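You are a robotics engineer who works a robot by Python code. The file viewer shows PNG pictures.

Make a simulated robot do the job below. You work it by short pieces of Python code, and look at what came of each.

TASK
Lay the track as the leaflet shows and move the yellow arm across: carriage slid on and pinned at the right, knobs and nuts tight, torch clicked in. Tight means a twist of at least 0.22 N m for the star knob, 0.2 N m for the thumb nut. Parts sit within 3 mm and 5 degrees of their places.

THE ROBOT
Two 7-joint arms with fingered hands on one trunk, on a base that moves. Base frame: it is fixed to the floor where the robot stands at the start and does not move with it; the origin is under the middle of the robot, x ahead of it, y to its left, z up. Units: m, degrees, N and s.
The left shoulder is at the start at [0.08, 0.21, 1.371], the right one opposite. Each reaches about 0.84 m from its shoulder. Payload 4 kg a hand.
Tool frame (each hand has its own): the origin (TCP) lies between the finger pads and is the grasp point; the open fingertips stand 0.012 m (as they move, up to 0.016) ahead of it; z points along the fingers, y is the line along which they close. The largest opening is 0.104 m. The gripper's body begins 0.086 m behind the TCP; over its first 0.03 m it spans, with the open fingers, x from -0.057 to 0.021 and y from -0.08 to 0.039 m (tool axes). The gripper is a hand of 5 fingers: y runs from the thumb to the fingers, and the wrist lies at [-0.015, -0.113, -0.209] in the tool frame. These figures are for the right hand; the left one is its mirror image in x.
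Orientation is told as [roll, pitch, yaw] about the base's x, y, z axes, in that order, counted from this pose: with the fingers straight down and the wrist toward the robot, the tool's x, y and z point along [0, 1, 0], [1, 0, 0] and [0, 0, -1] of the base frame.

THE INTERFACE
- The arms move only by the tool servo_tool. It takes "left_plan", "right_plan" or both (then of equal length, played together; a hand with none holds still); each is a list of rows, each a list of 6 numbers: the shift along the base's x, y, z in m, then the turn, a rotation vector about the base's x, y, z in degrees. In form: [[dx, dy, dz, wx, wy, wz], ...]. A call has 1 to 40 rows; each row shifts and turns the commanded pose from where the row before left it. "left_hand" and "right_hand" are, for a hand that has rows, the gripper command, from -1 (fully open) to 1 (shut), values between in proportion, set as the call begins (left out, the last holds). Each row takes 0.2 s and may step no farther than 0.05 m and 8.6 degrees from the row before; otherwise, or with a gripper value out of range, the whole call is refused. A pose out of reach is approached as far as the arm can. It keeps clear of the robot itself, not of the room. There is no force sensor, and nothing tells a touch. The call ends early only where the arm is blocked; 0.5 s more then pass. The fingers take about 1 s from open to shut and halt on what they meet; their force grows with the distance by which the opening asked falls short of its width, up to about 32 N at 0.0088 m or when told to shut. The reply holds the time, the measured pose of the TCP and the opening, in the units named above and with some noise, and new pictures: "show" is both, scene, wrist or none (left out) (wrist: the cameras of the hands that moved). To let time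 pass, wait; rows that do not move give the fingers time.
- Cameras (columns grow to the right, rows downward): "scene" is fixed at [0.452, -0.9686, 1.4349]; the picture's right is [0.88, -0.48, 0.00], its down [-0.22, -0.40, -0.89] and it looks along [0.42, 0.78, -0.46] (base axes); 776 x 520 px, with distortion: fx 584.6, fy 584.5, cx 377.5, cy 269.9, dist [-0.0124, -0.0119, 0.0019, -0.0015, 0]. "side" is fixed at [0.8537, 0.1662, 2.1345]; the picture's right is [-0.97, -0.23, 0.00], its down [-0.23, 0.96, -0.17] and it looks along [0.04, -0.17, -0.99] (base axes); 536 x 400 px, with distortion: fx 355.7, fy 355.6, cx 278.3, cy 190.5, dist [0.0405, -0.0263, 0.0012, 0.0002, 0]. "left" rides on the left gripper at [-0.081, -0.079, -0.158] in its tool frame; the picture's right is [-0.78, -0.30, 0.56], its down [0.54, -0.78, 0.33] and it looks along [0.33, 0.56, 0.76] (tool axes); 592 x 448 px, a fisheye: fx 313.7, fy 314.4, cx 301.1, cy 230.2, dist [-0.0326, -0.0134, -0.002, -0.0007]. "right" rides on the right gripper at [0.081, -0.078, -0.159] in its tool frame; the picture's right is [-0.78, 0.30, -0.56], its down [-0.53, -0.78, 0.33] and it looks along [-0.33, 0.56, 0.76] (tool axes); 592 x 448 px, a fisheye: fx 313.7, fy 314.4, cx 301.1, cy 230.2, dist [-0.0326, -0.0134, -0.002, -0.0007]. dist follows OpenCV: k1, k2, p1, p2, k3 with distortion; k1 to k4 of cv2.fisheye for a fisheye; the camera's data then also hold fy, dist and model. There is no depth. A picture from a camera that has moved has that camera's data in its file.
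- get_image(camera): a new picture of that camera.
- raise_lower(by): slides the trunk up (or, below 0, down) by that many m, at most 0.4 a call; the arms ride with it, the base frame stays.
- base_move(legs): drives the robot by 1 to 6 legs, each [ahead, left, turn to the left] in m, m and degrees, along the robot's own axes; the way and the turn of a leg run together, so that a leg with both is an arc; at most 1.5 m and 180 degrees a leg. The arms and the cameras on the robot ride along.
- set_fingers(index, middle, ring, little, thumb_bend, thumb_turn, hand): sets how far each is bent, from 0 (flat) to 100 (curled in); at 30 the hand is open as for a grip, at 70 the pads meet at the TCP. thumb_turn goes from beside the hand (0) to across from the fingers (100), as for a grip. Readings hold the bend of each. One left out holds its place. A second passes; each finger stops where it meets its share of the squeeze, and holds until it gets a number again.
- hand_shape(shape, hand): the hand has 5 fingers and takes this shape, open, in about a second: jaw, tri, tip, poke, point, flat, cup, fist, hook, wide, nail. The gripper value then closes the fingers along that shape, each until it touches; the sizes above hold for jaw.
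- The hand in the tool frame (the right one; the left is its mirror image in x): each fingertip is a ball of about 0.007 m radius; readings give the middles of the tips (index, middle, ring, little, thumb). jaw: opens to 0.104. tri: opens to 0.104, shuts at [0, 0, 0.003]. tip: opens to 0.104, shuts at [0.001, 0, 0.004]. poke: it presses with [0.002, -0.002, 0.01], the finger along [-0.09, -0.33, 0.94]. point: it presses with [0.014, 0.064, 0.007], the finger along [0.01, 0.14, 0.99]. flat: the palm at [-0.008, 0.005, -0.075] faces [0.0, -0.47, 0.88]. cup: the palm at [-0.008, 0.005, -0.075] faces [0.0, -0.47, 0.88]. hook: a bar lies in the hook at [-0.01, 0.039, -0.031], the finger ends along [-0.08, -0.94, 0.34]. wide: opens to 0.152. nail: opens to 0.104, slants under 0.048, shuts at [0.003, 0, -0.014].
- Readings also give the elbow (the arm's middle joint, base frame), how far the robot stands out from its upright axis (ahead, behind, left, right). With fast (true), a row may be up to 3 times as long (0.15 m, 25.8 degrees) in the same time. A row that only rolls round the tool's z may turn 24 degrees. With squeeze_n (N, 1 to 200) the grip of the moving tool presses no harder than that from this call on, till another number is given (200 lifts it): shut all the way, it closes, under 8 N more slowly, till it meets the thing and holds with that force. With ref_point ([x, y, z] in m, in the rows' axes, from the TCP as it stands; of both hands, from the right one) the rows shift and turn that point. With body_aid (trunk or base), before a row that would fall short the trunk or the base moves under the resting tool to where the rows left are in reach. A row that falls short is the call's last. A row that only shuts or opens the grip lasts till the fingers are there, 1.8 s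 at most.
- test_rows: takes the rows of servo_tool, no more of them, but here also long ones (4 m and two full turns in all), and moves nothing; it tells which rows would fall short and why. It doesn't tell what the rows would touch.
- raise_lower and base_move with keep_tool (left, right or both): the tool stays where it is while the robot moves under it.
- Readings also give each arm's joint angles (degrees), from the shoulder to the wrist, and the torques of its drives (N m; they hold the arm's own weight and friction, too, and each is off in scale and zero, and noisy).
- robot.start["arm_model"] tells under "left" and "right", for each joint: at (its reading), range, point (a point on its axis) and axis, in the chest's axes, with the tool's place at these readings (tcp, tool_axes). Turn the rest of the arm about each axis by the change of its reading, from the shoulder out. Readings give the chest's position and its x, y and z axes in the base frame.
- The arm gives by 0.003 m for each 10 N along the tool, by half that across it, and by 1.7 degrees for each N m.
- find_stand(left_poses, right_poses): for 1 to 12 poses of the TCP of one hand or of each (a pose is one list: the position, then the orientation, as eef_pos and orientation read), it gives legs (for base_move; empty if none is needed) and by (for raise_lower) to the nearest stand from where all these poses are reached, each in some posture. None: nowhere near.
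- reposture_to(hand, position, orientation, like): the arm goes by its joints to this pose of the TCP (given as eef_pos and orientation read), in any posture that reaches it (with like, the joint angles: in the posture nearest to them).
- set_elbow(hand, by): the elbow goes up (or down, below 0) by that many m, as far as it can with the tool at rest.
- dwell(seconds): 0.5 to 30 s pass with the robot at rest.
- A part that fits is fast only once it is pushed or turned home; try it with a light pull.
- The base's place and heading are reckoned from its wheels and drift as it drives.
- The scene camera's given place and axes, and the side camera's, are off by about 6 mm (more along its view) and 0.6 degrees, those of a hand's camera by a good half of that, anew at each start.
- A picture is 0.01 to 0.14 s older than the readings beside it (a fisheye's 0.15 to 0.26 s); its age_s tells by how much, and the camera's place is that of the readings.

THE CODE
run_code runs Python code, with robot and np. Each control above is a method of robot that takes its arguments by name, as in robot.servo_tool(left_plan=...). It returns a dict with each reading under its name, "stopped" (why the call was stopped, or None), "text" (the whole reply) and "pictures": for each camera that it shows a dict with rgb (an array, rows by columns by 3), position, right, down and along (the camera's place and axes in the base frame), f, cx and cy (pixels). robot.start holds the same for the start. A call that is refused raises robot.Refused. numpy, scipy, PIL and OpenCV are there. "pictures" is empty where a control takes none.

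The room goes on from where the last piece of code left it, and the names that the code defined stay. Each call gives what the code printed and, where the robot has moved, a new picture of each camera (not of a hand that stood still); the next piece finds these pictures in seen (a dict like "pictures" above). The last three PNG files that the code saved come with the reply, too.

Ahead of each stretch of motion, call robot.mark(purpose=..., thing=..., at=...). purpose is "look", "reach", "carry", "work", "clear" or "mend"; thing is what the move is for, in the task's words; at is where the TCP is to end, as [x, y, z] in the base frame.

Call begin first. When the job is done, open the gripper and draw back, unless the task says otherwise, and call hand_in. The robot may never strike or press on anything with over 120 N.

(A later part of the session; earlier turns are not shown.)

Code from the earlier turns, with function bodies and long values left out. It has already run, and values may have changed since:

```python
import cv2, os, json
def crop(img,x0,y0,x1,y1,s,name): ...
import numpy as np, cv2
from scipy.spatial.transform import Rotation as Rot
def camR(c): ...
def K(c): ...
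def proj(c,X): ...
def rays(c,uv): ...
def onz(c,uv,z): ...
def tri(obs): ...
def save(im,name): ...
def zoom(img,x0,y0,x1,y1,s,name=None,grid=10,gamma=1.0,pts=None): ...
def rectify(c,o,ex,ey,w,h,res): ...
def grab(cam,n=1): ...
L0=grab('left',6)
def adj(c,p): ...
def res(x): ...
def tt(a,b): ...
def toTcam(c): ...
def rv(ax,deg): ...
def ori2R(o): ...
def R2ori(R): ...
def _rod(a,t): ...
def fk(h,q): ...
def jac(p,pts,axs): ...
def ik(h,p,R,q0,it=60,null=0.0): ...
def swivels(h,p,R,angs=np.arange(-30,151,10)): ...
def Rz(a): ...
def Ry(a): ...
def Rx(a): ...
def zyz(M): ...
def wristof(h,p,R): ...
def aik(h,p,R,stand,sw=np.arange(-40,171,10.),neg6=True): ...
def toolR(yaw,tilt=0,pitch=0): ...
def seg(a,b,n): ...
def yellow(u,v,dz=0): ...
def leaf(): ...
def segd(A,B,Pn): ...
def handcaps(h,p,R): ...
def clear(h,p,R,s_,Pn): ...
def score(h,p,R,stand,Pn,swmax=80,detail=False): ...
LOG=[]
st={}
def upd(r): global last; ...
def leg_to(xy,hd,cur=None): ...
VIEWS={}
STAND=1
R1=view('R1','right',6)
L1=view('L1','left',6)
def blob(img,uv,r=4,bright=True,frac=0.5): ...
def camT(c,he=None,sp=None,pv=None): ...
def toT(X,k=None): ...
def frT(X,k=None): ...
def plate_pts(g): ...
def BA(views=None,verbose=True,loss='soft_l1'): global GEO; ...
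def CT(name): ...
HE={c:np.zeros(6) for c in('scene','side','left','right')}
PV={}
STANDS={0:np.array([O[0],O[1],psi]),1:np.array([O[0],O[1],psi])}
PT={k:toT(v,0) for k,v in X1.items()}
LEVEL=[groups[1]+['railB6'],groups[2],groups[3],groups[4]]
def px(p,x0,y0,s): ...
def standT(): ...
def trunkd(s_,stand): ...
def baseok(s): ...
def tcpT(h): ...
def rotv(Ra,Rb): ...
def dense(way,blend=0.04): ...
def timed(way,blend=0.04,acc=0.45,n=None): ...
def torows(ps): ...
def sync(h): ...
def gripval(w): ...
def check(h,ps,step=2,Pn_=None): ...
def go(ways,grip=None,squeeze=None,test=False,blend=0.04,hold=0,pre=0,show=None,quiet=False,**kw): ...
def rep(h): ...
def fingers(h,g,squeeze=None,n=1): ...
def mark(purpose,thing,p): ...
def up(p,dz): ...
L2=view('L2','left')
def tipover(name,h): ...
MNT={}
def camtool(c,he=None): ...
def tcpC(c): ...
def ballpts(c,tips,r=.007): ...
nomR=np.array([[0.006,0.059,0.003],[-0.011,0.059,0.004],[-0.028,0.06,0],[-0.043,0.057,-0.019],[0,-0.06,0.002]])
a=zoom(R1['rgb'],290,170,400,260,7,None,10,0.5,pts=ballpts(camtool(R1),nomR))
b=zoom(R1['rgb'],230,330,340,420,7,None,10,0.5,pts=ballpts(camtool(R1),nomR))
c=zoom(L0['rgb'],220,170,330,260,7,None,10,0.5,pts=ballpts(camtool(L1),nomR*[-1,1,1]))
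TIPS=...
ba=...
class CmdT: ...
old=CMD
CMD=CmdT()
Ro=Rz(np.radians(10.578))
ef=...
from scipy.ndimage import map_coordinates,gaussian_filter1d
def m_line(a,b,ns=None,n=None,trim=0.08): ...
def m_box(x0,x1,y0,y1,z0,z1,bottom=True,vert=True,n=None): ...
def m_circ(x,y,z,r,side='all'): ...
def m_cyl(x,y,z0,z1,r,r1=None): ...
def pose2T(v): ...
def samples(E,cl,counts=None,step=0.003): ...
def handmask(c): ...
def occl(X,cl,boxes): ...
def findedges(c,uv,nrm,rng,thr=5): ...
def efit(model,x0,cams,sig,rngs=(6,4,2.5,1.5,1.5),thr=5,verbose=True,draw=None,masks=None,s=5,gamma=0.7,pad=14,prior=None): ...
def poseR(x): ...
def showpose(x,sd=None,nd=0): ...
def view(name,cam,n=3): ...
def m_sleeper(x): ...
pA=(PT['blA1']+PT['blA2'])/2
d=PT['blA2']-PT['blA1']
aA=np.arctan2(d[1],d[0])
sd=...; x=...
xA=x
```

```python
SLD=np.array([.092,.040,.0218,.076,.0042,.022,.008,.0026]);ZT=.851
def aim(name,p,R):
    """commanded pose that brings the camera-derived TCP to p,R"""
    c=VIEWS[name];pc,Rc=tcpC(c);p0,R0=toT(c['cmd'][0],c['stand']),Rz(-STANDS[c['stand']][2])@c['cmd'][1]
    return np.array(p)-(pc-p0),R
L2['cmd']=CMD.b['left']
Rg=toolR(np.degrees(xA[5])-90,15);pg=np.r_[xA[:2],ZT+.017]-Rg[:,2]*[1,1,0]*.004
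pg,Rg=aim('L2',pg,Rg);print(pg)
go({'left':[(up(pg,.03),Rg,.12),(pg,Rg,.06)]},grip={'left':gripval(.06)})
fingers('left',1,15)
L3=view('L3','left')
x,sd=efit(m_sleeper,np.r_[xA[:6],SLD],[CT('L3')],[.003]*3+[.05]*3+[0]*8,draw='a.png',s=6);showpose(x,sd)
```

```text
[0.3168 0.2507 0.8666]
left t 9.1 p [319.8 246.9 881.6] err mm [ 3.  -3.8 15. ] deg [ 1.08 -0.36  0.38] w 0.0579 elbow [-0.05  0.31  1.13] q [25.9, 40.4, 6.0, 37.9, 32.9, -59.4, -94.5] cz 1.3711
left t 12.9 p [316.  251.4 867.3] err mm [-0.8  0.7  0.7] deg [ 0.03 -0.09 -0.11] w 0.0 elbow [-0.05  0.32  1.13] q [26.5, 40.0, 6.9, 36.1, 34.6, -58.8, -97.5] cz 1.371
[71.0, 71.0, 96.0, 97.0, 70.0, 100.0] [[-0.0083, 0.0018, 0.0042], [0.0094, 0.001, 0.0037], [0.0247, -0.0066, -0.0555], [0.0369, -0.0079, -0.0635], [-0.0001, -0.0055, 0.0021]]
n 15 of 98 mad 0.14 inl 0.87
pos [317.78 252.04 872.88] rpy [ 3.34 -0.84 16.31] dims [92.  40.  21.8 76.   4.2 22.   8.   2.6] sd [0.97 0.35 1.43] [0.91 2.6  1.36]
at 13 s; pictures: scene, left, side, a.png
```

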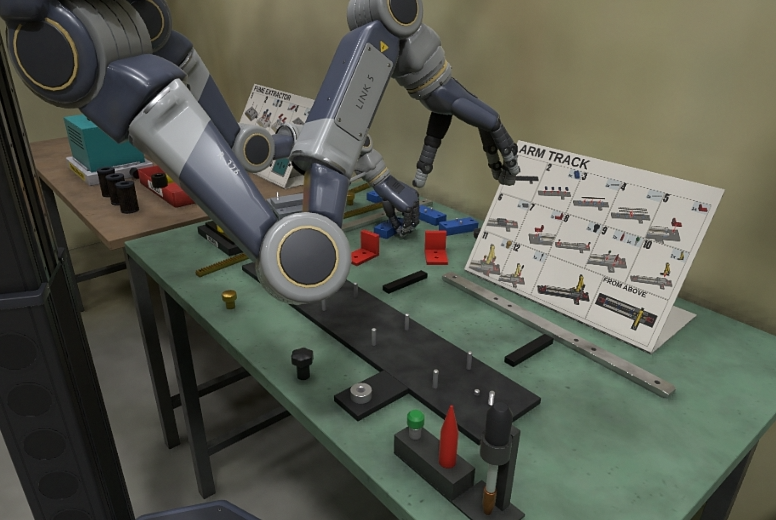

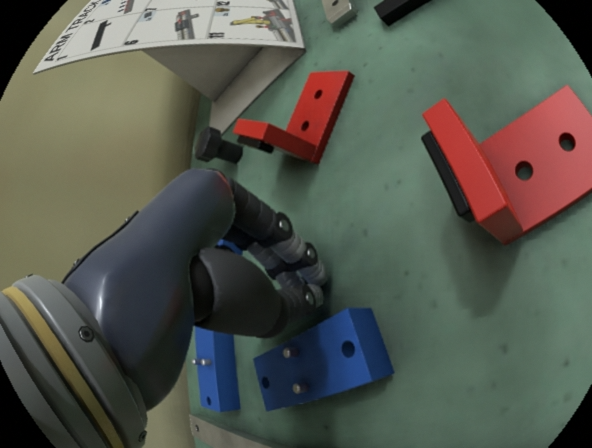

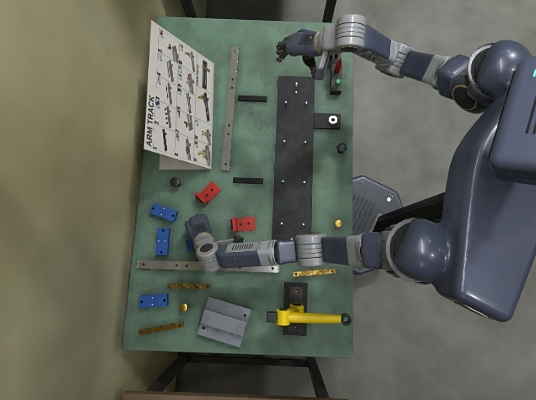

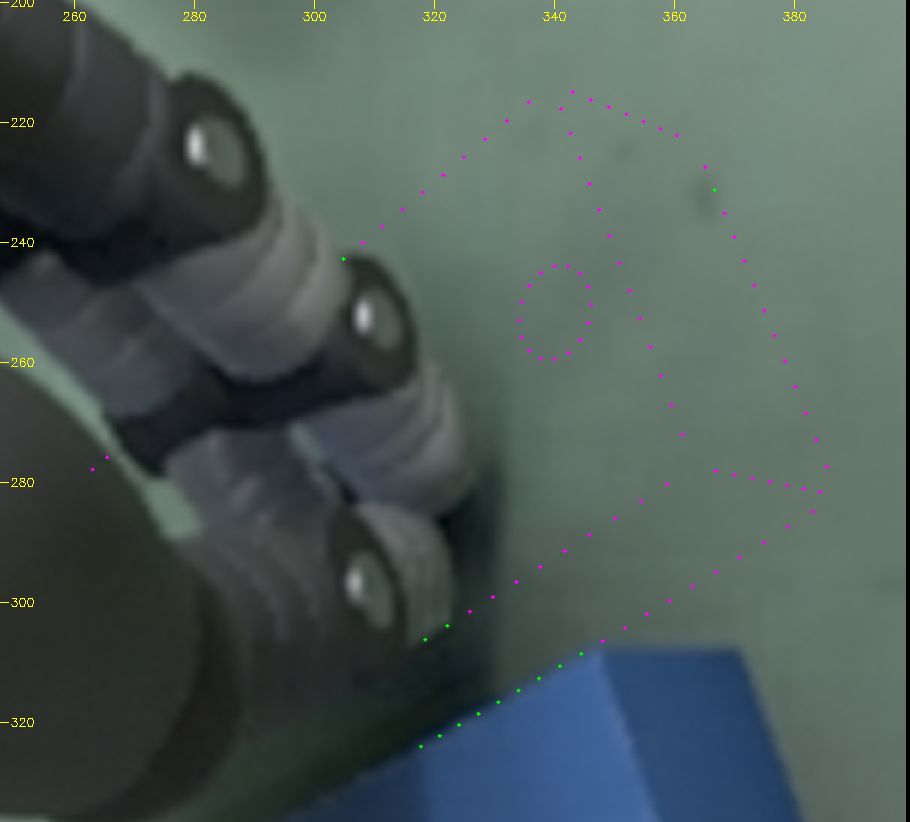

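```python
for l in LOG[-3:]: print(l['text'][:900],'\n')
T1=view('T1','side',4);T1['stand']=0;S1=view('S1','scene',4);S1['stand']=0
c=CT('L3');a,b=onz(c,(348.5,348.5),.8725),onz(c,(265.5,383),.8725);print(a,b,np.linalg.norm(a-b))
x,sd=efit(m_sleeper,np.r_[(a+b)/2,0,0,np.arctan2(b[1]-a[1],b[0]-a[0]),SLD],[c],[.003]*3+[.05]*3+[0]*8,draw='a.png',s=6);showpose(x,sd)
zoom(S1['rgb'],330,130,480,270,8,'b.png',10,.7)
```

```text
t: 7.6
left_eef_pos: [1.1337, 0.1444, 0.9362]
left_orientation: [15.1, 0.0, -60.2]
left_width: 0.0714
left_shape: tri
left_bend: [42.0, 42.0, 95.0, 96.0, 43.0, 99.0]
left_fingertips: [[-0.009, 0.0435, 0.0043], [0.0087, 0.0432, 0.0053], [0.025, -0.0071, -0.0562], [0.0368, -0.0078, -0.0609], [0.0004, -0.0423, 0.0031]]
left_joint angles: [25.9, 38.6, 5.8, 51.4, 31.4, -69.8, -88.0]
left_joint torques: [0.61, 13.67, -0.31, 4.86, 0.64, 0.44, -0.03]
left_elbow: [0.7516, 0.1381, 1.1246]
right_eef_pos: [0.9159, -0.3582, 1.1843]
right_orientation: [0.0, 0.1, -14.1]
right_width: 0.1033
right_shape: jaw
right_bend: [30.0, 30.0, 30.0, 30.0, 30.0, 97.0]
right_fingertips: [[0.0061, 0.0579, 0.0031], [-0.011, 0.0591, 0.0039], [-0.0278, 0.0594, 0.0001], [-0.043, 0.0576, -0.019], [-0.0003, -0.0591, 0.0018]]
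right_joint angles: [26.3, 49.5, -41.8, 107.8, 22.8, -107.3, 29.4]
right_joint torques: [-0.62, 12.5 

t: 9.1
left_eef_pos: [1.1389, 0.1433, 0.8816]
left_orientation: [15.7, 0.9, -59.8]
left_width: 0.0579
left_shape: tri
left_bend: [47.0, 47.0, 95.0, 97.0, 50.0, 100.0]
left_fingertips: [[-0.0087, 0.0376, 0.0042], [0.0082, 0.0373, 0.0025], [0.0251, -0.0071, -0.0549], [0.0366, -0.008, -0.0624], [0.0011, -0.0373, 0.001]]
left_joint angles: [25.9, 40.4, 6.0, 37.9, 32.9, -59.4, -94.5]
left_joint torques: [3.18, 1.14, 0.02, -2.05, -1.76, 0.87, -0.37]
left_elbow: [0.7631, 0.1369, 1.1287]
right_eef_pos: [0.9131, -0.3614, 1.184]
right_orientation: [0.2, 0.1, -14.2]
right_width: 0.1033
right_shape: jaw
right_bend: [30.0, 30.0, 30.0, 30.0, 30.0, 97.0]
right_fingertips: [[0.0061, 0.0579, 0.0031], [-0.011, 0.0591, 0.0039], [-0.0278, 0.0594, 0.0001], [-0.043, 0.0576, -0.019], [-0.0003, -0.0591, 0.0018]]
right_joint angles: [26.2, 49.5, -41.9, 107.3, 22.7, -106.9, 29.3]
right_joint torques: [-1.06, 12.6 

t: 12.9
left_eef_pos: [1.1343, 0.147, 0.8673]
left_orientation: [15.1, 0.0, -60.3]
left_width: 0.0
left_shape: tri
left_bend: [71.0, 71.0, 96.0, 97.0, 70.0, 100.0]
left_fingertips: [[-0.0083, 0.0018, 0.0042], [0.0094, 0.001, 0.0037], [0.0247, -0.0066, -0.0555], [0.0369, -0.0079, -0.0635], [-0.0001, -0.0055, 0.0021]]
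left_joint angles: [26.5, 40.0, 6.9, 36.1, 34.6, -58.8, -97.5]
left_joint torques: [0.33, 13.3, -0.06, 4.6, 0.67, 0.36, -0.08]
left_elbow: [0.7585, 0.1439, 1.1266]
right_eef_pos: [0.9154, -0.3587, 1.1855]
right_orientation: [0.0, 0.2, -14.1]
right_width: 0.1033
right_shape: jaw
right_bend: [30.0, 30.0, 30.0, 30.0, 30.0, 97.0]
right_fingertips: [[0.0061, 0.0579, 0.0031], [-0.011, 0.0591, 0.0039], [-0.0278, 0.0594, 0.0001], [-0.043, 0.0576, -0.019], [-0.0003, -0.0591, 0.0018]]
right_joint angles: [26.3, 49.6, -41.8, 107.8, 22.8, -107.3, 29.4]
right_joint torques: [-0.67, 11.63, 

[0.2826 0.292  0.8725] [0.3554 0.3129 0.8725] 0.07580145716843685
n 94 of 97 mad 0.16 inl 0.95
pos [321.55 302.39 870.6 ] rpy [ 0.42 -0.49 15.76] dims [92.  40.  21.8 76.   4.2 22.   8.   2.6] sd [0.34 0.09 0.36] [0.52 0.19 0.18]
at 13 s; pictures: a.png, b.png
```

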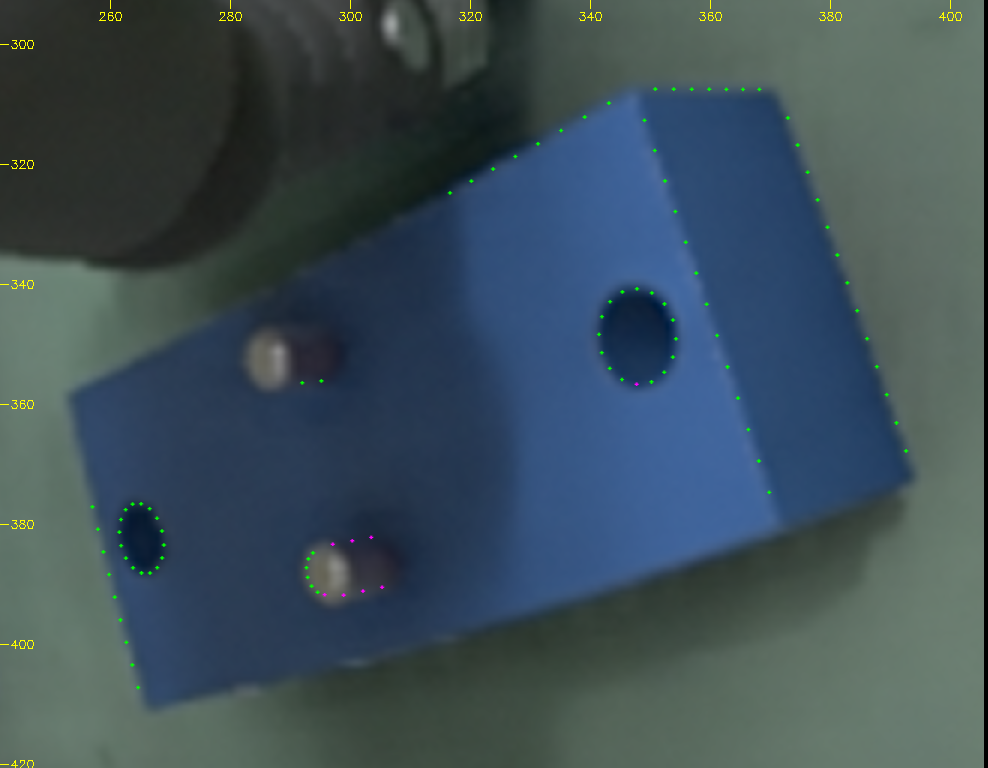

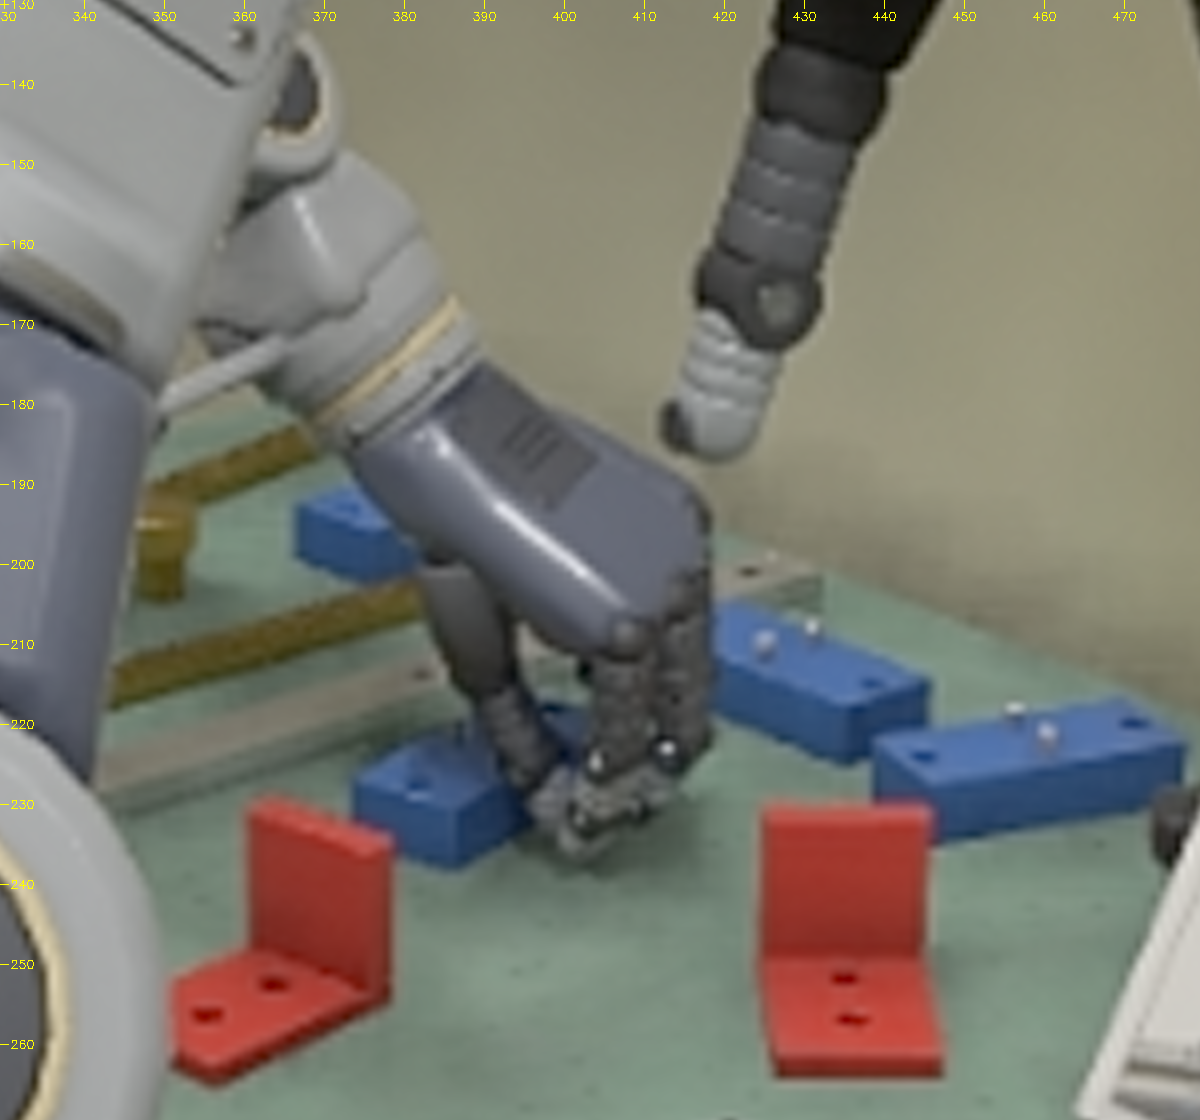

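```python
def wrench(h,l,l0):
    q=np.array(l[h+'_joint angles']);p,R,pts,axs=fk(h,q);J=jac(p,pts,axs);dt=np.array(l[h+'_joint torques'])-np.array(l0[h+'_joint torques'])
    sg=np.array([.3,.5,.2,.3,.08,.08,.06]);w=np.linalg.lstsq(J.T/sg[:,None],-dt/sg,rcond=None)[0]
    Rc=Rz(-STANDS[STAND][2])@np.array(l['chest axes']).T
    return Rc@w[:3],Rc@w[3:],R.T@w[:3],R.T@w[3:]
w=wrench('left',LOG[-2],LOG[-1]);print(w,np.cross(w[2],w[3])/(w[2]@w[2]))
c0=(toT(L2['cmd'][0]),Rz(-STANDS[1][2])@L2['cmd'][1])
print(np.array(torows(timed([c0,(up(pg,.03),Rg,.12),(pg,Rg,.06)]))))
print(LOG[-2]['text'][900:])
print(sorted(os.listdir('pics'))[-24:])
zoom(L2['rgb'],250,180,450,400,5,'a.png',20,.6,pts=ballpts(CT('L2'),[tcpC(L2)[0]+tcpC(L2)[1]@t-[0,0,.055] for t in L2['tips'][[0,1,4]]]))
```

```text
(array([ 5.4361, -4.4754, 21.4658]), array([ 0.2735,  2.3109, -0.8192]), array([  9.3398,   5.7236, -19.7572]), array([ 0.7633, -2.0729,  1.0984])) [-0.0679 -0.0497 -0.0465]
[[ 0.      0.0007 -0.0129 -0.      0.      0.0158]
 [ 0.0001  0.001  -0.0208  0.     -0.      0.0234]
 [ 0.      0.0003 -0.0153 -0.     -0.      0.0078]
 [ 0.      0.     -0.0113 -0.      0.      0.0005]
 [ 0.      0.     -0.0086  0.      0.      0.    ]]
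4, 2.35, 2.23, -0.55, 0.85, 0.08]
right_elbow: [0.6375, -0.4541, 1.1646]
left joints allow a turn about the tool's z of: [20.0, -150.0]
trunk travel left (down, up): [-0.746, 0.094]
robot x, y, heading: [0.4589, -0.0777, -14.1]
stands out: [0.661, 0.27, 0.489, 0.389]
chest position: [0.4534, -0.0828, 1.3711]
chest axes: [[0.9693, -0.2458, 0.0007], [0.2458, 0.9693, 0.0031], [-0.0014, -0.0029, 1.0]]
['069_left.json', '069_left.png', '069_right.json', '069_right.png', '069_scene.json', '069_scene.png', '069_side.json', '069_side.png', '070_side.json', '070_side.png', '071_side.json', '071_side.png', '072_side.json', '072_side.png', '073_side.json', '073_side.png', '074_scene.json', '074_scene.png', '075_scene.json', '075_scene.png', '076_scene.json', '076_scene.png', '077_scene.json', '077_scene.png']
at 13 s; pictures: a.png
```

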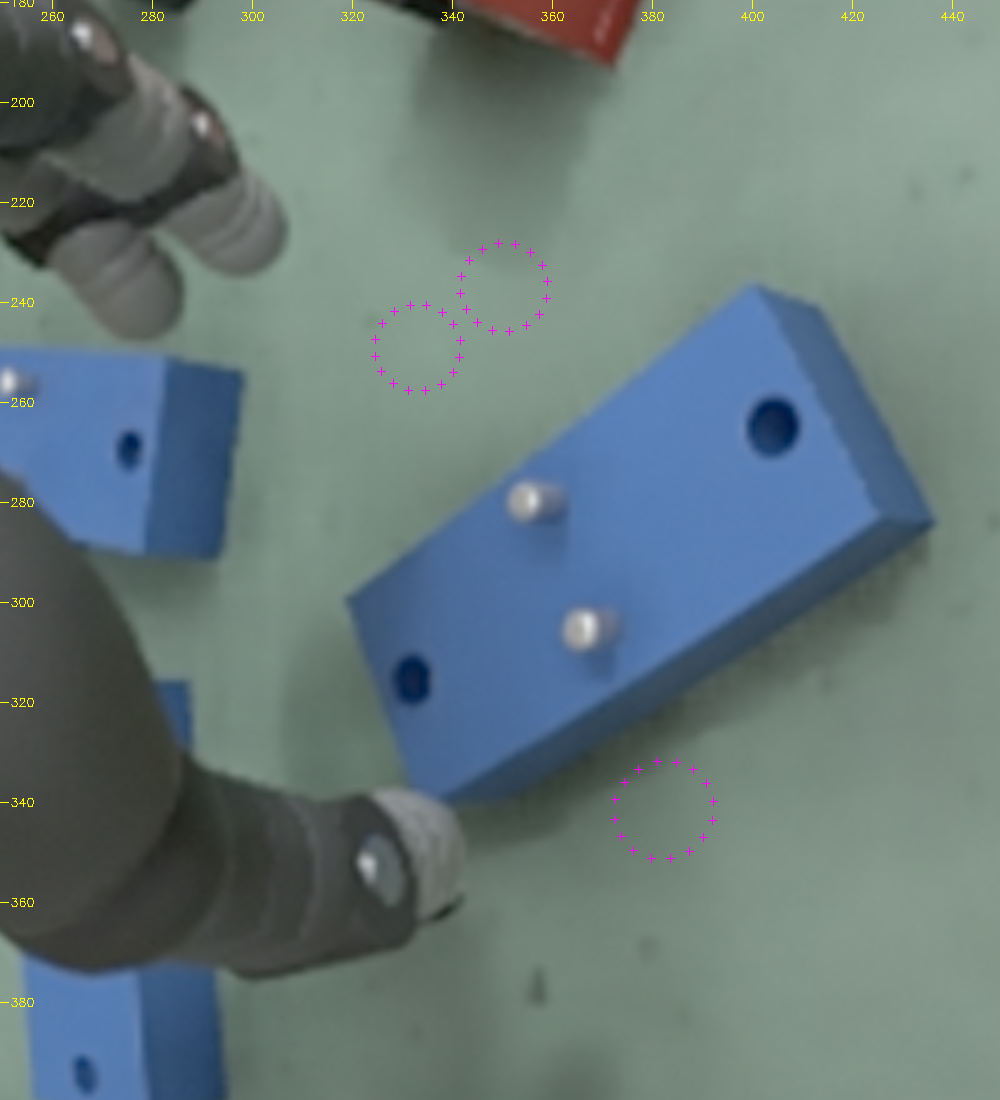

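```python
xA=x.copy()
Rg=toolR(np.degrees(xA[5])-90,15);pg=np.r_[xA[:2],ZT+.017]-Rg[:,2]*[1,1,0]*.004
mark('mend','blue sleeper',pg)
p0,R0_=CMD['left']
go({'left':[(up(p0,.04)+[.002,-.004,0],R0_,.12)]})
go({'left':[(up(pg,.045),Rg,.07)]},grip={'left':gripval(.066)})
L4=view('L4','left')
x,sd=efit(m_sleeper,np.r_[xA[:3],0,0,xA[5],SLD],[CT('L4')],[.003]*3+[0,0,.05]+[0]*8,draw='a.png',s=6);showpose(x,sd)
ks=[k for k in PT if k[:2] in('rA','rB','bl','ra') and k[:3]!='blA']
save(np.hstack([zoom(VIEWS[n]['rgb'],170,0,592,448,1.8,None,40,.7,pts=proj(CT(n),[PT[k] for k in ks])) for n in('L3','L4')]),'b.png')
```

```text
left t 14.8 p [318.9 248.  906.8] err mm [0.1 1.3 0.2] deg [ 0.   -0.   -0.11] w 0.0 elbow [-0.06  0.31  1.13] q [25.9, 39.2, 6.0, 45.0, 32.5, -65.0, -91.3] cz 1.371
left t 16.2 p [319.  304.2 914. ] err mm [-1.5  2.1  1. ] deg [-0.12  0.07  0.15] w 0.0638 elbow [-0.04  0.34  1.14] q [32.9, 42.6, 6.6, 40.7, 34.3, -70.6, -100.8] cz 1.371
n 181 of 188 mad 0.13 inl 0.94
pos [322.29 305.32 870.14] rpy [ 0.    0.   15.81] dims [92.  40.  21.8 76.   4.2 22.   8.   2.6] sd [0.19 0.09 0.27] [0.   0.   0.11]
at 16 s; pictures: scene, left, side, a.png, b.png
```

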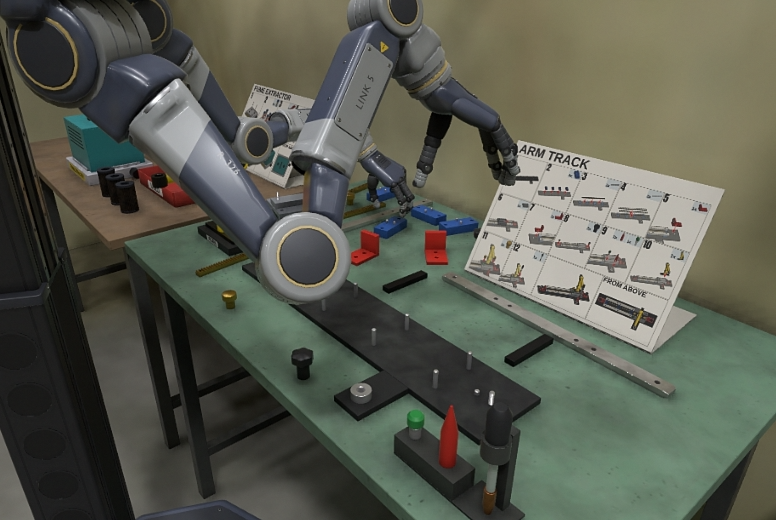

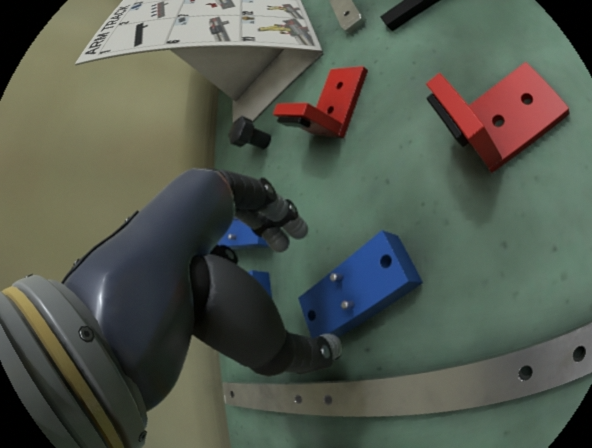

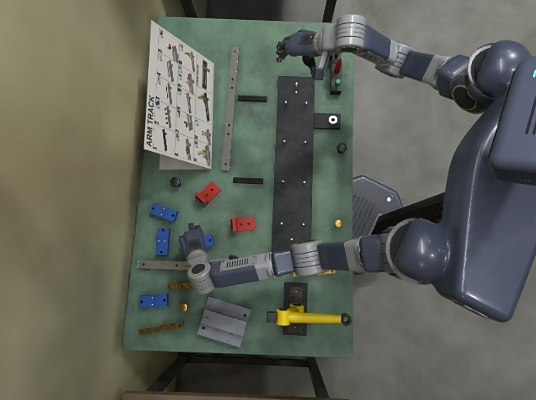

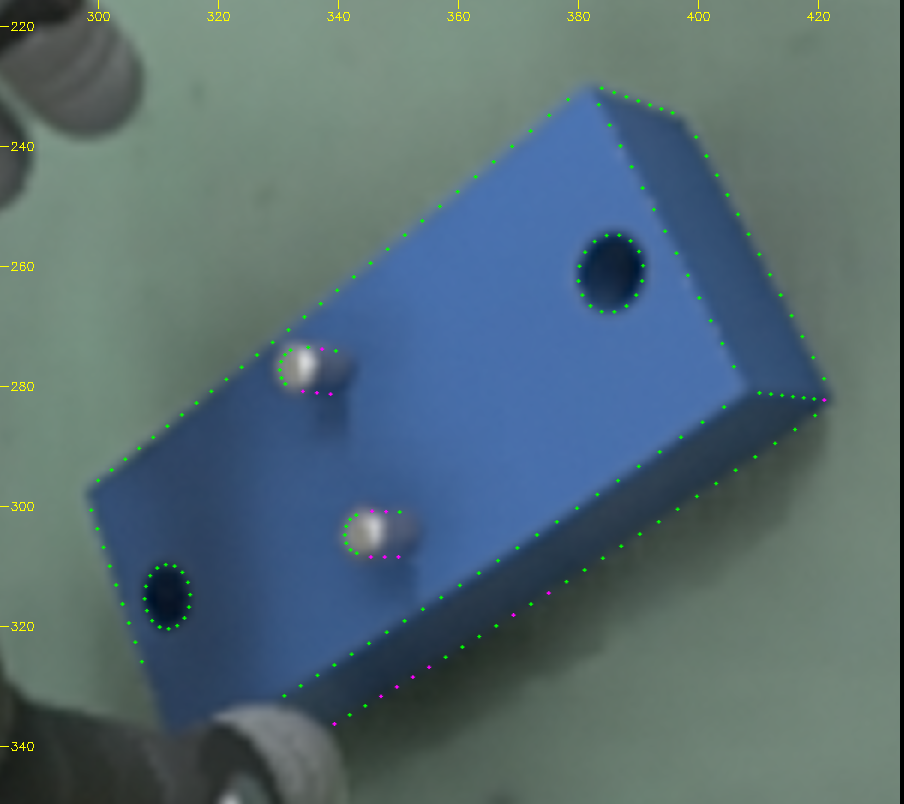

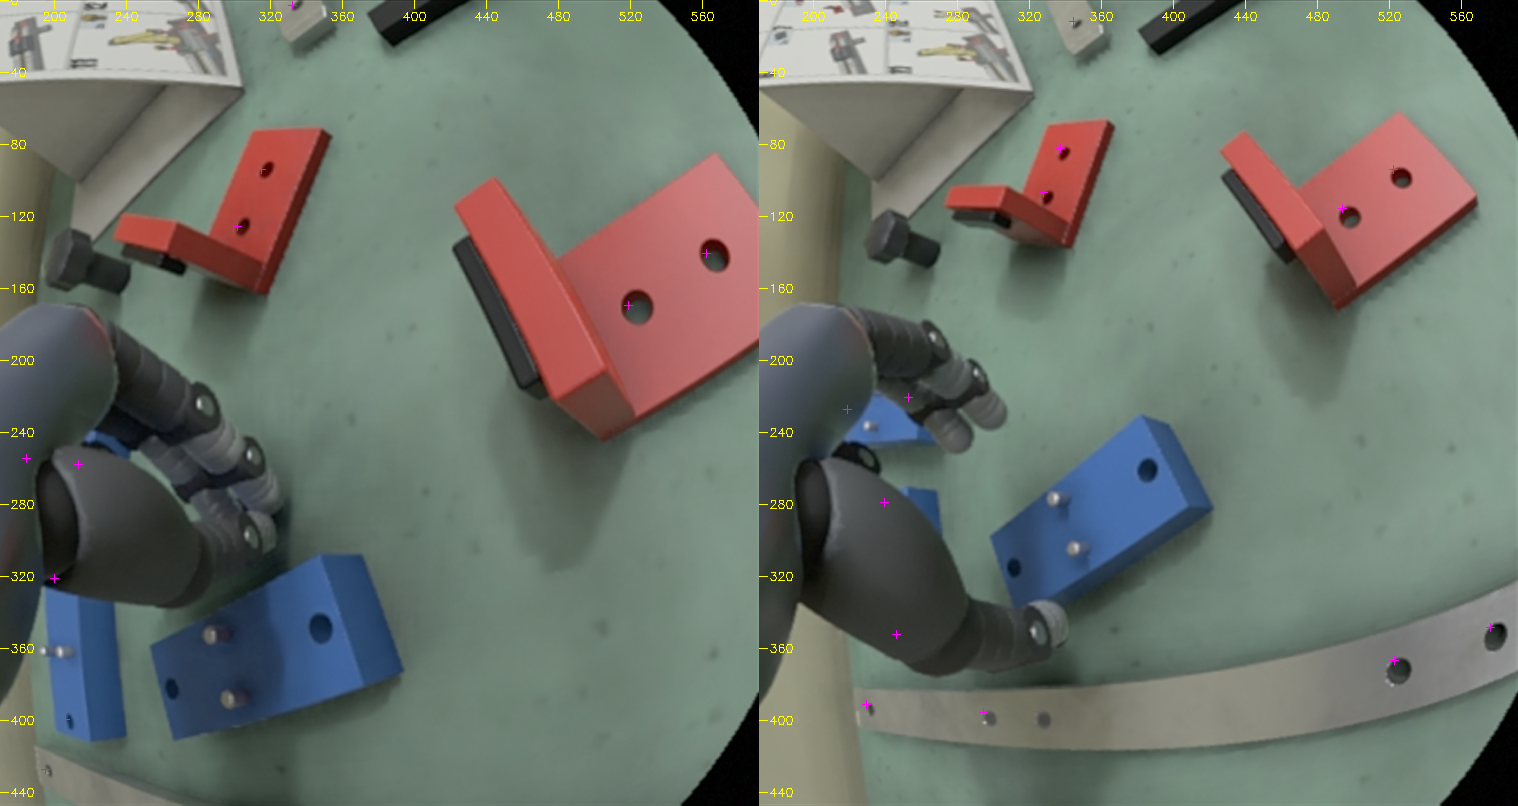

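```python
def holefit(c,uv0,X,r,n=2):
    """image of the middle of a level hole near X, started at pixel uv0"""
    X0=onz(c,uv0,X[2]);f=lambda x:(x[:3],np.eye(3),m_circ(0,0,0,x[3]),[])
    x,sd=efit(f,np.r_[X0,r],[c],[.002,.002,0,.0004],rngs=(2.5,1.5,1.2),verbose=False,masks=[np.zeros(c['rgb'].shape[:2],np.uint8)])
    return proj(c,x[:3])[0],x[3]
def addholes(name,d,r=.0043):
    o=VIEWS[name].setdefault('obs',{});c=CT(name)
    for k,uv in d.items():
        o[k],rr=holefit(c,uv,PT[k] if k in PT else [0,0,.871],r);print(k,o[k].round(1),(o[k]-uv).round(1),round(rr*1000,2),end='; ')
    print()
addholes('L3',{k:px(p,170,0,1.8) for k,p in dict(rA1=(714,255),rA2=(637,306),rB1=(266,169),rB2=(243,226),blC2=(70,721),bA1=(321,628),bA2=(172,689)).items()})
addholes('L4',{k:px((p[0]-759,p[1]),170,0,1.8) for k,p in dict(rA1=(1401,177),rA2=(1350,216),rB1=(1063,152),rB2=(1047,198),bA1=(1147,469),bA2=(1014,568),railA2=(1495,636),railA3=(1398,670),railA4=(1043,719),railA5=(989,719),railA6=(869,708),railB1=(1078,24)).items()})
LEVEL[2]+=['bA1','bA2'];PVS=(.0012,.15)
BA()
def truetcp(name):
    c=CT(name);k=camtool(c);R=camR(c).T@camR(k);return c['position']-R@k['position'],R
for n in('L2','L3','L4'):
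    v=VIEWS[n];p,R=truetcp(n);pc,Rc=tcpC(v);Rs=Rz(-STANDS[1][2])
    print(n,(p*1000).round(1),'cmd',((toT(v['cmd'][0])-p)*1000).round(1),np.degrees(rotv(R,Rs@v['cmd'][1])).round(2),'cam',((pc-p)*1000).round(1),np.degrees(rotv(R,Rc)).round(2),'read',((toT(v['tcp'])-p)*1000).round(1),np.degrees(rotv(R,Rs@ori2R(v['ori']))).round(2))
print(PT['bA1'],PT['bA2'])
```

```text
rA1 [566.8 141.3] [ 0.3 -0.1] 4.58; rA2 [523.7 170.1] [-0.   0.3] 4.58; rB1 [317.8  93.9] [0.2 0.2] 4.13; rB2 [304.6 125.5] [-0.1  0.2] 4.2; blC2 [208.4 400.5] [-0.2  0.2] 4.1; bA1 [347.7 348.7] [-0.4  0.1] 4.36; bA2 [265.  382.3] [-0.3 -0.3] 4.17; 
rA1 [526.5  98.4] [0.1 0.3] 4.45; rA2 [497.8 120.3] [-0.3  0.5] 4.46; rB1 [339.2  84.9] [0.5 0.7] 4.03; rB2 [330.1 109.4] [ 0.3 -0.4] 4.06; bA1 [385.4 260.9] [0.1 0.6] 4.28; bA2 [311.2 315. ] [-0.2 -0.4] 4.15; railA2 [578.9 353.5] [0.2 0.4] 4.29; railA3 [525.2 372.5] [0.5 0.5] 4.21; railA4 [327.8 399.4] [0.3 0.2] 3.93; railA5 [298.2 398.8] [ 0.7 -0.5] 3.93; railA6 [231.7 393.8] [0.8 0.7] 4.02; railB1 [346.4  13. ] [-0.6 -0.1] 3.98; 
rms 0.96 GEO [ 75.86 149.94 893.73 276.95 868.65 304.46 884.54] sd [0.15 0.17 1.15 0.4  1.2  0.47 1.2 ]
scene [ 3.8  0.5 -7.1] [ 0.03  0.16 -0.12] sd [2.9 1.9 2.2] [0.15 0.2  0.17]
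side [-1.8  5.7 -1.6] [0.1  0.12 0.17] sd [3.6 3.4 2.1] [0.2  0.21 0.21]
left [-0.   1.   4.4] [-0.22  0.09 -0.1 ] sd [0.6 0.7 1.3] [0.12 0.12 0.12]
right [0.3 3.3 4.7] [-0.11  0.51 -0.24] sd [0.7 0.8 1.3] [0.14 0.13 0.14]
stand 0 [ 871.5 -157.7] 10.95 sd [1.4 1.5] 0.16
stand 1 [ 868.4 -157.3] 10.53 sd [1.  0.9] 0.15
L0 19 rms px 0.22 pv [-0.14  0.29  0.23] [ 0.01  0.06 -0.09] {}
R0 26 rms px 0.16 pv [ 0.11 -0.24  1.  ] [-0.18 -0.1   0.07] {}
R1 19 rms px 0.13 pv [ 0.13 -0.44 -0.47] [ 0.04  0.06 -0.05] {}
L1 22 rms px 0.11 pv [-1.27  0.9  -0.39] [ 0.23  0.23 -0.1 ] {}
S0 49 rms px 0.13 pv [-0.03 -0.27  0.09] [-0.01 -0.01 -0.01] {}
T0 50 rms px 0.14 pv [0.06 0.22 0.03] [-0.01  0.01 -0.01] {}
L2 12 rms px 0.18 pv [ 0.07  1.52 -0.13] [-0.14  0.18  0.23] {}
L3 7 rms px 0.74 pv [ 0.29  0.09 -2.49] [-0.46 -0.43  0.1 ] {'blC2': [-1.3, 0.5], 'bA1': [0.2, -1.1], 'bA2': [1.0, -1.6]}
L4 12 rms px 1.0 pv [ 0.66 -2.63  1.75] [ 0.11  0.05 -0.05] {'bA1': [-0.0, 3.9], 'bA2': [-0.3, 2.7]}
L2 [317.2 249.2 936.3] cmd [ 0.1 -1.3 -1. ] [ 0.13 -0.16 -0.22] cam [ 0.2 -1.7  0.5] [ 0.14 -0.18 -0.23] read [-1.2 -1.1 -0.1] [ 0.17 -0.26 -0.19]
L3 [318.6 250.4 865.9] cmd [-0.8 -0.6  0.7] [0.32 0.43 0.05] cam [-1.3  0.7  1.2] [ 0.46  0.43 -0.1 ] read [-1.7  0.1  1.4] [ 0.35  0.34 -0.06]
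L4 [321. 301. 914.] cmd [ 0.6  0.3 -1. ] [-0.01 -0.04 -0.12] cam [-0.5  2.5 -1.5] [-0.11 -0.05  0.05] read [-1.   2.4 -0. ] [-0.14  0.03  0.03]
[0.2948 0.2898 0.8591] [0.3738 0.3117 0.8591]
at 16 s; pictures: none, as the robot has not moved
```

```python
for n in('L3','L4'):
    for k in('bA1','bA2'): VIEWS[n]['obs'].pop(k)
    PV[n]=np.zeros(6)
LEVEL[2]=LEVEL[2][:-2];PT.pop('bA1');PT.pop('bA2')
BA()
def cmp(n):
    v=VIEWS[n];p,R=truetcp(n);pc,Rc=tcpC(v);Rs=Rz(-STANDS[v['stand']][2]);k=v['stand']
    print(n,(p*1000).round(1),'cmd',((toT(v['cmd'][0],k)-p)*1000).round(1),np.degrees(rotv(R,Rs@v['cmd'][1])).round(2),'cam',((pc-p)*1000).round(1),np.degrees(rotv(R,Rc)).round(2),'read',((toT(v['tcp'],k)-p)*1000).round(1),np.degrees(rotv(R,Rs@ori2R(v['ori']))).round(2))
for n in('L2','L3','L4'): cmp(n)
for n,x0 in(('L2',[.3178,.2506,.8725,0,0,.335]),('L3',xA[:6]),('L4',x[:6])):
    xx,sd=efit(m_sleeper,np.r_[x0,SLD],[CT(n)],[.003]*3+[.05]*3+[0]*8);showpose(xx[:6],sd)
```

```text
rms 0.49 GEO [ 75.88 149.97 893.32 277.03 868.24 304.55 884.12] sd [0.15 0.17 1.14 0.4  1.19 0.47 1.19]
scene [ 3.5  1.2 -7.3] [ 0.04  0.19 -0.12] sd [2.9 1.9 2.2] [0.15 0.2  0.17]
side [-1.7  5.7 -1.5] [0.1  0.11 0.19] sd [3.6 3.4 2.1] [0.2  0.21 0.21]
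left [-0.3  0.8  4.4] [-0.26  0.17 -0.03] sd [0.6 0.7 1.3] [0.12 0.12 0.12]
right [0.2 3.4 4.9] [-0.11  0.52 -0.23] sd [0.7 0.8 1.3] [0.14 0.13 0.14]
stand 0 [ 871.5 -157.9] 10.92 sd [1.4 1.5] 0.16
stand 1 [ 868.4 -157.4] 10.53 sd [1.  0.9] 0.15
L0 19 rms px 0.21 pv [-0.05  0.25  0.12] [ 0.01  0.   -0.06] {}
R0 26 rms px 0.15 pv [ 0.04 -0.19  0.89] [-0.17 -0.1   0.06] {}
R1 19 rms px 0.13 pv [ 0.01 -0.46 -0.55] [ 0.04  0.06 -0.04] {}
L1 22 rms px 0.1 pv [-1.44  0.74 -0.8 ] [ 0.19  0.16 -0.05] {}
S0 49 rms px 0.13 pv [-0.05 -0.28  0.07] [-0.01 -0.01 -0.01] {}
T0 50 rms px 0.13 pv [0.06 0.22 0.02] [-0.01  0.   -0.01] {}
L2 12 rms px 0.11 pv [-0.08  1.64 -0.61] [-0.22  0.14  0.24] {}
L3 5 rms px 0.05 pv [1.26 0.27 0.07] [-0.03 -0.07  0.02] {}
L4 10 rms px 0.09 pv [ 0.2  -2.97  0.81] [ 0.05 -0.05 -0.02] {}
L2 [317.2 249.4 936. ] cmd [ 0.2 -1.3 -0.6] [ 0.21 -0.12 -0.24] cam [ 0.3 -1.7  0.8] [ 0.22 -0.14 -0.24] read [-1.2 -1.1  0.2] [ 0.25 -0.22 -0.2 ]
L3 [318.8 251.5 867.3] cmd [-1.  -1.5 -0.8] [-0.11  0.07  0.14] cam [-1.4 -0.2 -0.3] [ 0.03  0.07 -0.02] read [-1.8 -0.8 -0. ] [-0.08 -0.02  0.03]
L4 [320.8 300.8 913.4] cmd [ 0.8  0.7 -0.4] [ 0.05  0.07 -0.15] cam [-0.3  2.9 -0.9] [-0.05  0.05  0.02] read [-0.8  2.8  0.6] [-0.08  0.14  0.  ]
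n 198 of 201 mad 0.11 inl 0.95
pos [318.26 250.71 871.17] rpy [ 0.18 -0.39 19.47] dims [] sd [0.21 0.09 0.37] [0.33 0.24 0.13]
n 94 of 97 mad 0.14 inl 0.94
pos [323.83 301.49 871.15] rpy [ 0.44 -0.56 15.81] dims [] sd [0.34 0.09 0.36] [0.51 0.19 0.18]
n 86 of 162 mad 0.34 inl 0.74
pos [322.89 303.99 870.7 ] rpy [-6.65 -0.8  12.1 ] dims [] sd [0.41 0.2  0.67] [0.86 0.4  0.27]
at 16 s; pictures: none, as the robot has not moved
```

```python
def aim(name,p,R):
    """commanded pose that brings the TCP (as placed by the picture's camera) to p,R"""
    c=VIEWS[name];pt,Rt=truetcp(name);k=c['stand'];p0,R0=toT(c['cmd'][0],k),Rz(-STANDS[k][2])@c['cmd'][1]
    return np.array(p)-(pt-p0),R@Rt.T@R0
def err(h): return tcpT(h)[0]-CMD[h][0]
def free(h,tol=.0035):
    e=err(h);ok=np.linalg.norm(e)<tol*1.3 and e[2]<tol
    if not ok: print('BLOCKED?',e)
    return ok
xA,sd=efit(m_sleeper,np.r_[.323,.3018,.871,0,0,np.radians(15.8),SLD],[CT('L4')],[.003]*3+[0,0,.05]+[0]*8);showpose(xA,sd)
ZT=.8495
Rg=toolR(np.degrees(xA[5])-90,15);pg=np.r_[xA[:2],xA[2]-.0045]-Rg[:,2]*[1,1,0]*.004
pg,Rg=aim('L4',pg,Rg);print(pg)
mark('reach','blue sleeper',pg)
go({'left':[(up(pg,.025),Rg,.08),(pg,Rg,.05)]})
if free('left'): fingers('left',1,15)
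L5=view('L5','left')
x,sd=efit(m_sleeper,np.r_[xA[:6],SLD],[CT('L5')],[.003]*3+[.05]*3+[0]*8,draw='a.png',s=6);showpose(x,sd)
```

```text
n 181 of 188 mad 0.13 inl 0.94
pos [323.34 301.34 871.43] rpy [ 0.    0.   15.79] dims [92.  40.  21.8 76.   4.2 22.   8.   2.6] sd [0.19 0.09 0.28] [0.   0.   0.11]
[0.3231 0.3017 0.8666]
left t 17.6 p [323.4 302.6 866.6] err mm [0.3 0.9 0. ] deg [-0.1   0.13 -0.07] w 0.0638 elbow [-0.03  0.34  1.15] q [33.5, 45.4, 7.5, 27.0, 36.2, -62.5, -108.6] cz 1.371
left t 19.5 p [323.1 302.5 866.5] err mm [ 0.   0.8 -0.1] deg [-0.1   0.13 -0.07] w 0.0357 elbow [-0.03  0.34  1.15] q [33.4, 45.4, 7.5, 27.1, 36.2, -62.5, -108.6] cz 1.371
[57.0, 57.0, 98.0, 99.0, 56.0, 100.0] [[-0.0088, 0.0247, 0.004], [0.0084, 0.0237, 0.0044], [0.0252, -0.007, -0.0601], [0.0363, -0.0079, -0.0658], [0.0006, -0.0258, 0.0032]]
n 105 of 111 mad 0.14 inl 0.92
pos [322.61 300.67 870.81] rpy [ 0.27 -0.54 16.59] dims [92.  40.  21.8 76.   4.2 22.   8.   2.6] sd [0.3  0.23 0.46] [0.34 0.28 0.23]
at 20 s; pictures: scene, left, side, a.png
```

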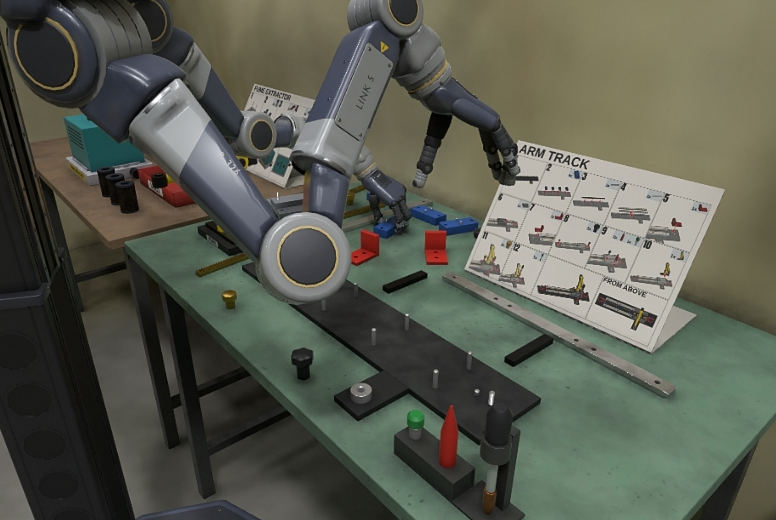

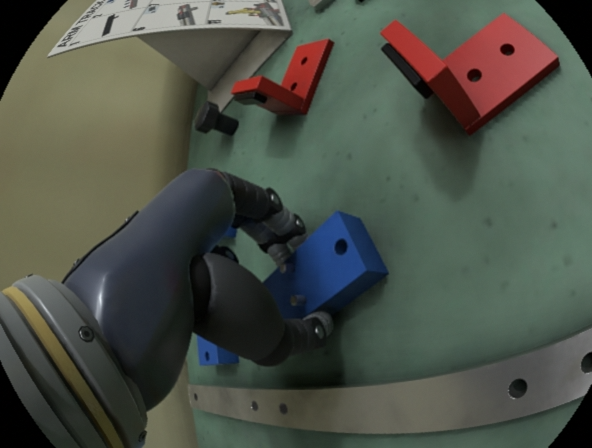

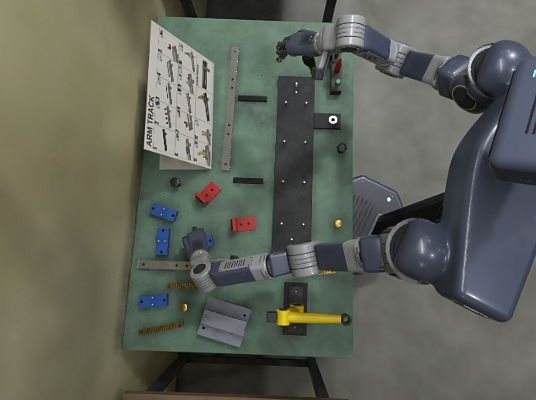

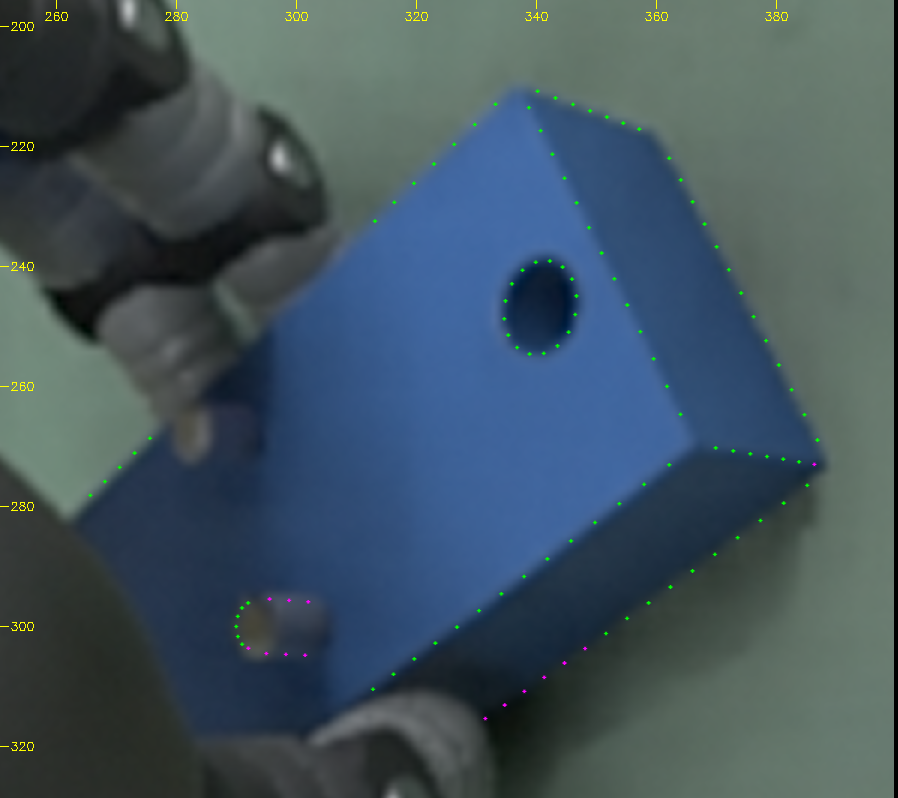

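```python
def rel(name,x):
    p,R=truetcp(name);return R.T@(x[:3]-p),R.T@poseR(x)
def toolfor(rl,p,R):
    Rt=R@rl[1].T;return np.array(p)-Rt@rl[0],Rt
def objat(name,rl):
    p,R=truetcp(name);return np.r_[p+R@rl[0],Rot.from_matrix(R@rl[1]).as_euler('xyz')]
RL=rel('L5',x);print(RL[0])
ZP=.8605;ZPIN=.8935
ph,Rh=toolfor(RL,[0,.225,ZPIN+.014+.0218],np.eye(3));print(ph,R2ori(Rh))
p0,R0_=CMD['left']
way=[(up(p0,.10),R0_,.15),(up(ph,.045)+[.03,0,0],Rh,.2),(ph,Rh,.1)]
go({'left':way},test=True)
```

```text
[ 0.0015  0.0009 -0.0049]
[-0.0002  0.2258  0.9242] [ 14.257   -0.2639 -91.0859]
 sw [ 0. 15. 30. 45. 60. 75. 90.] 
 clr [53. 11.  8. 44. 59. 69. 80.] 
 mrg [27. 21. 18. 18.  9.  8.  6.] d 302.0 574.0
14 rows; every row is in reach
at 20 s; pictures: scene, side
```

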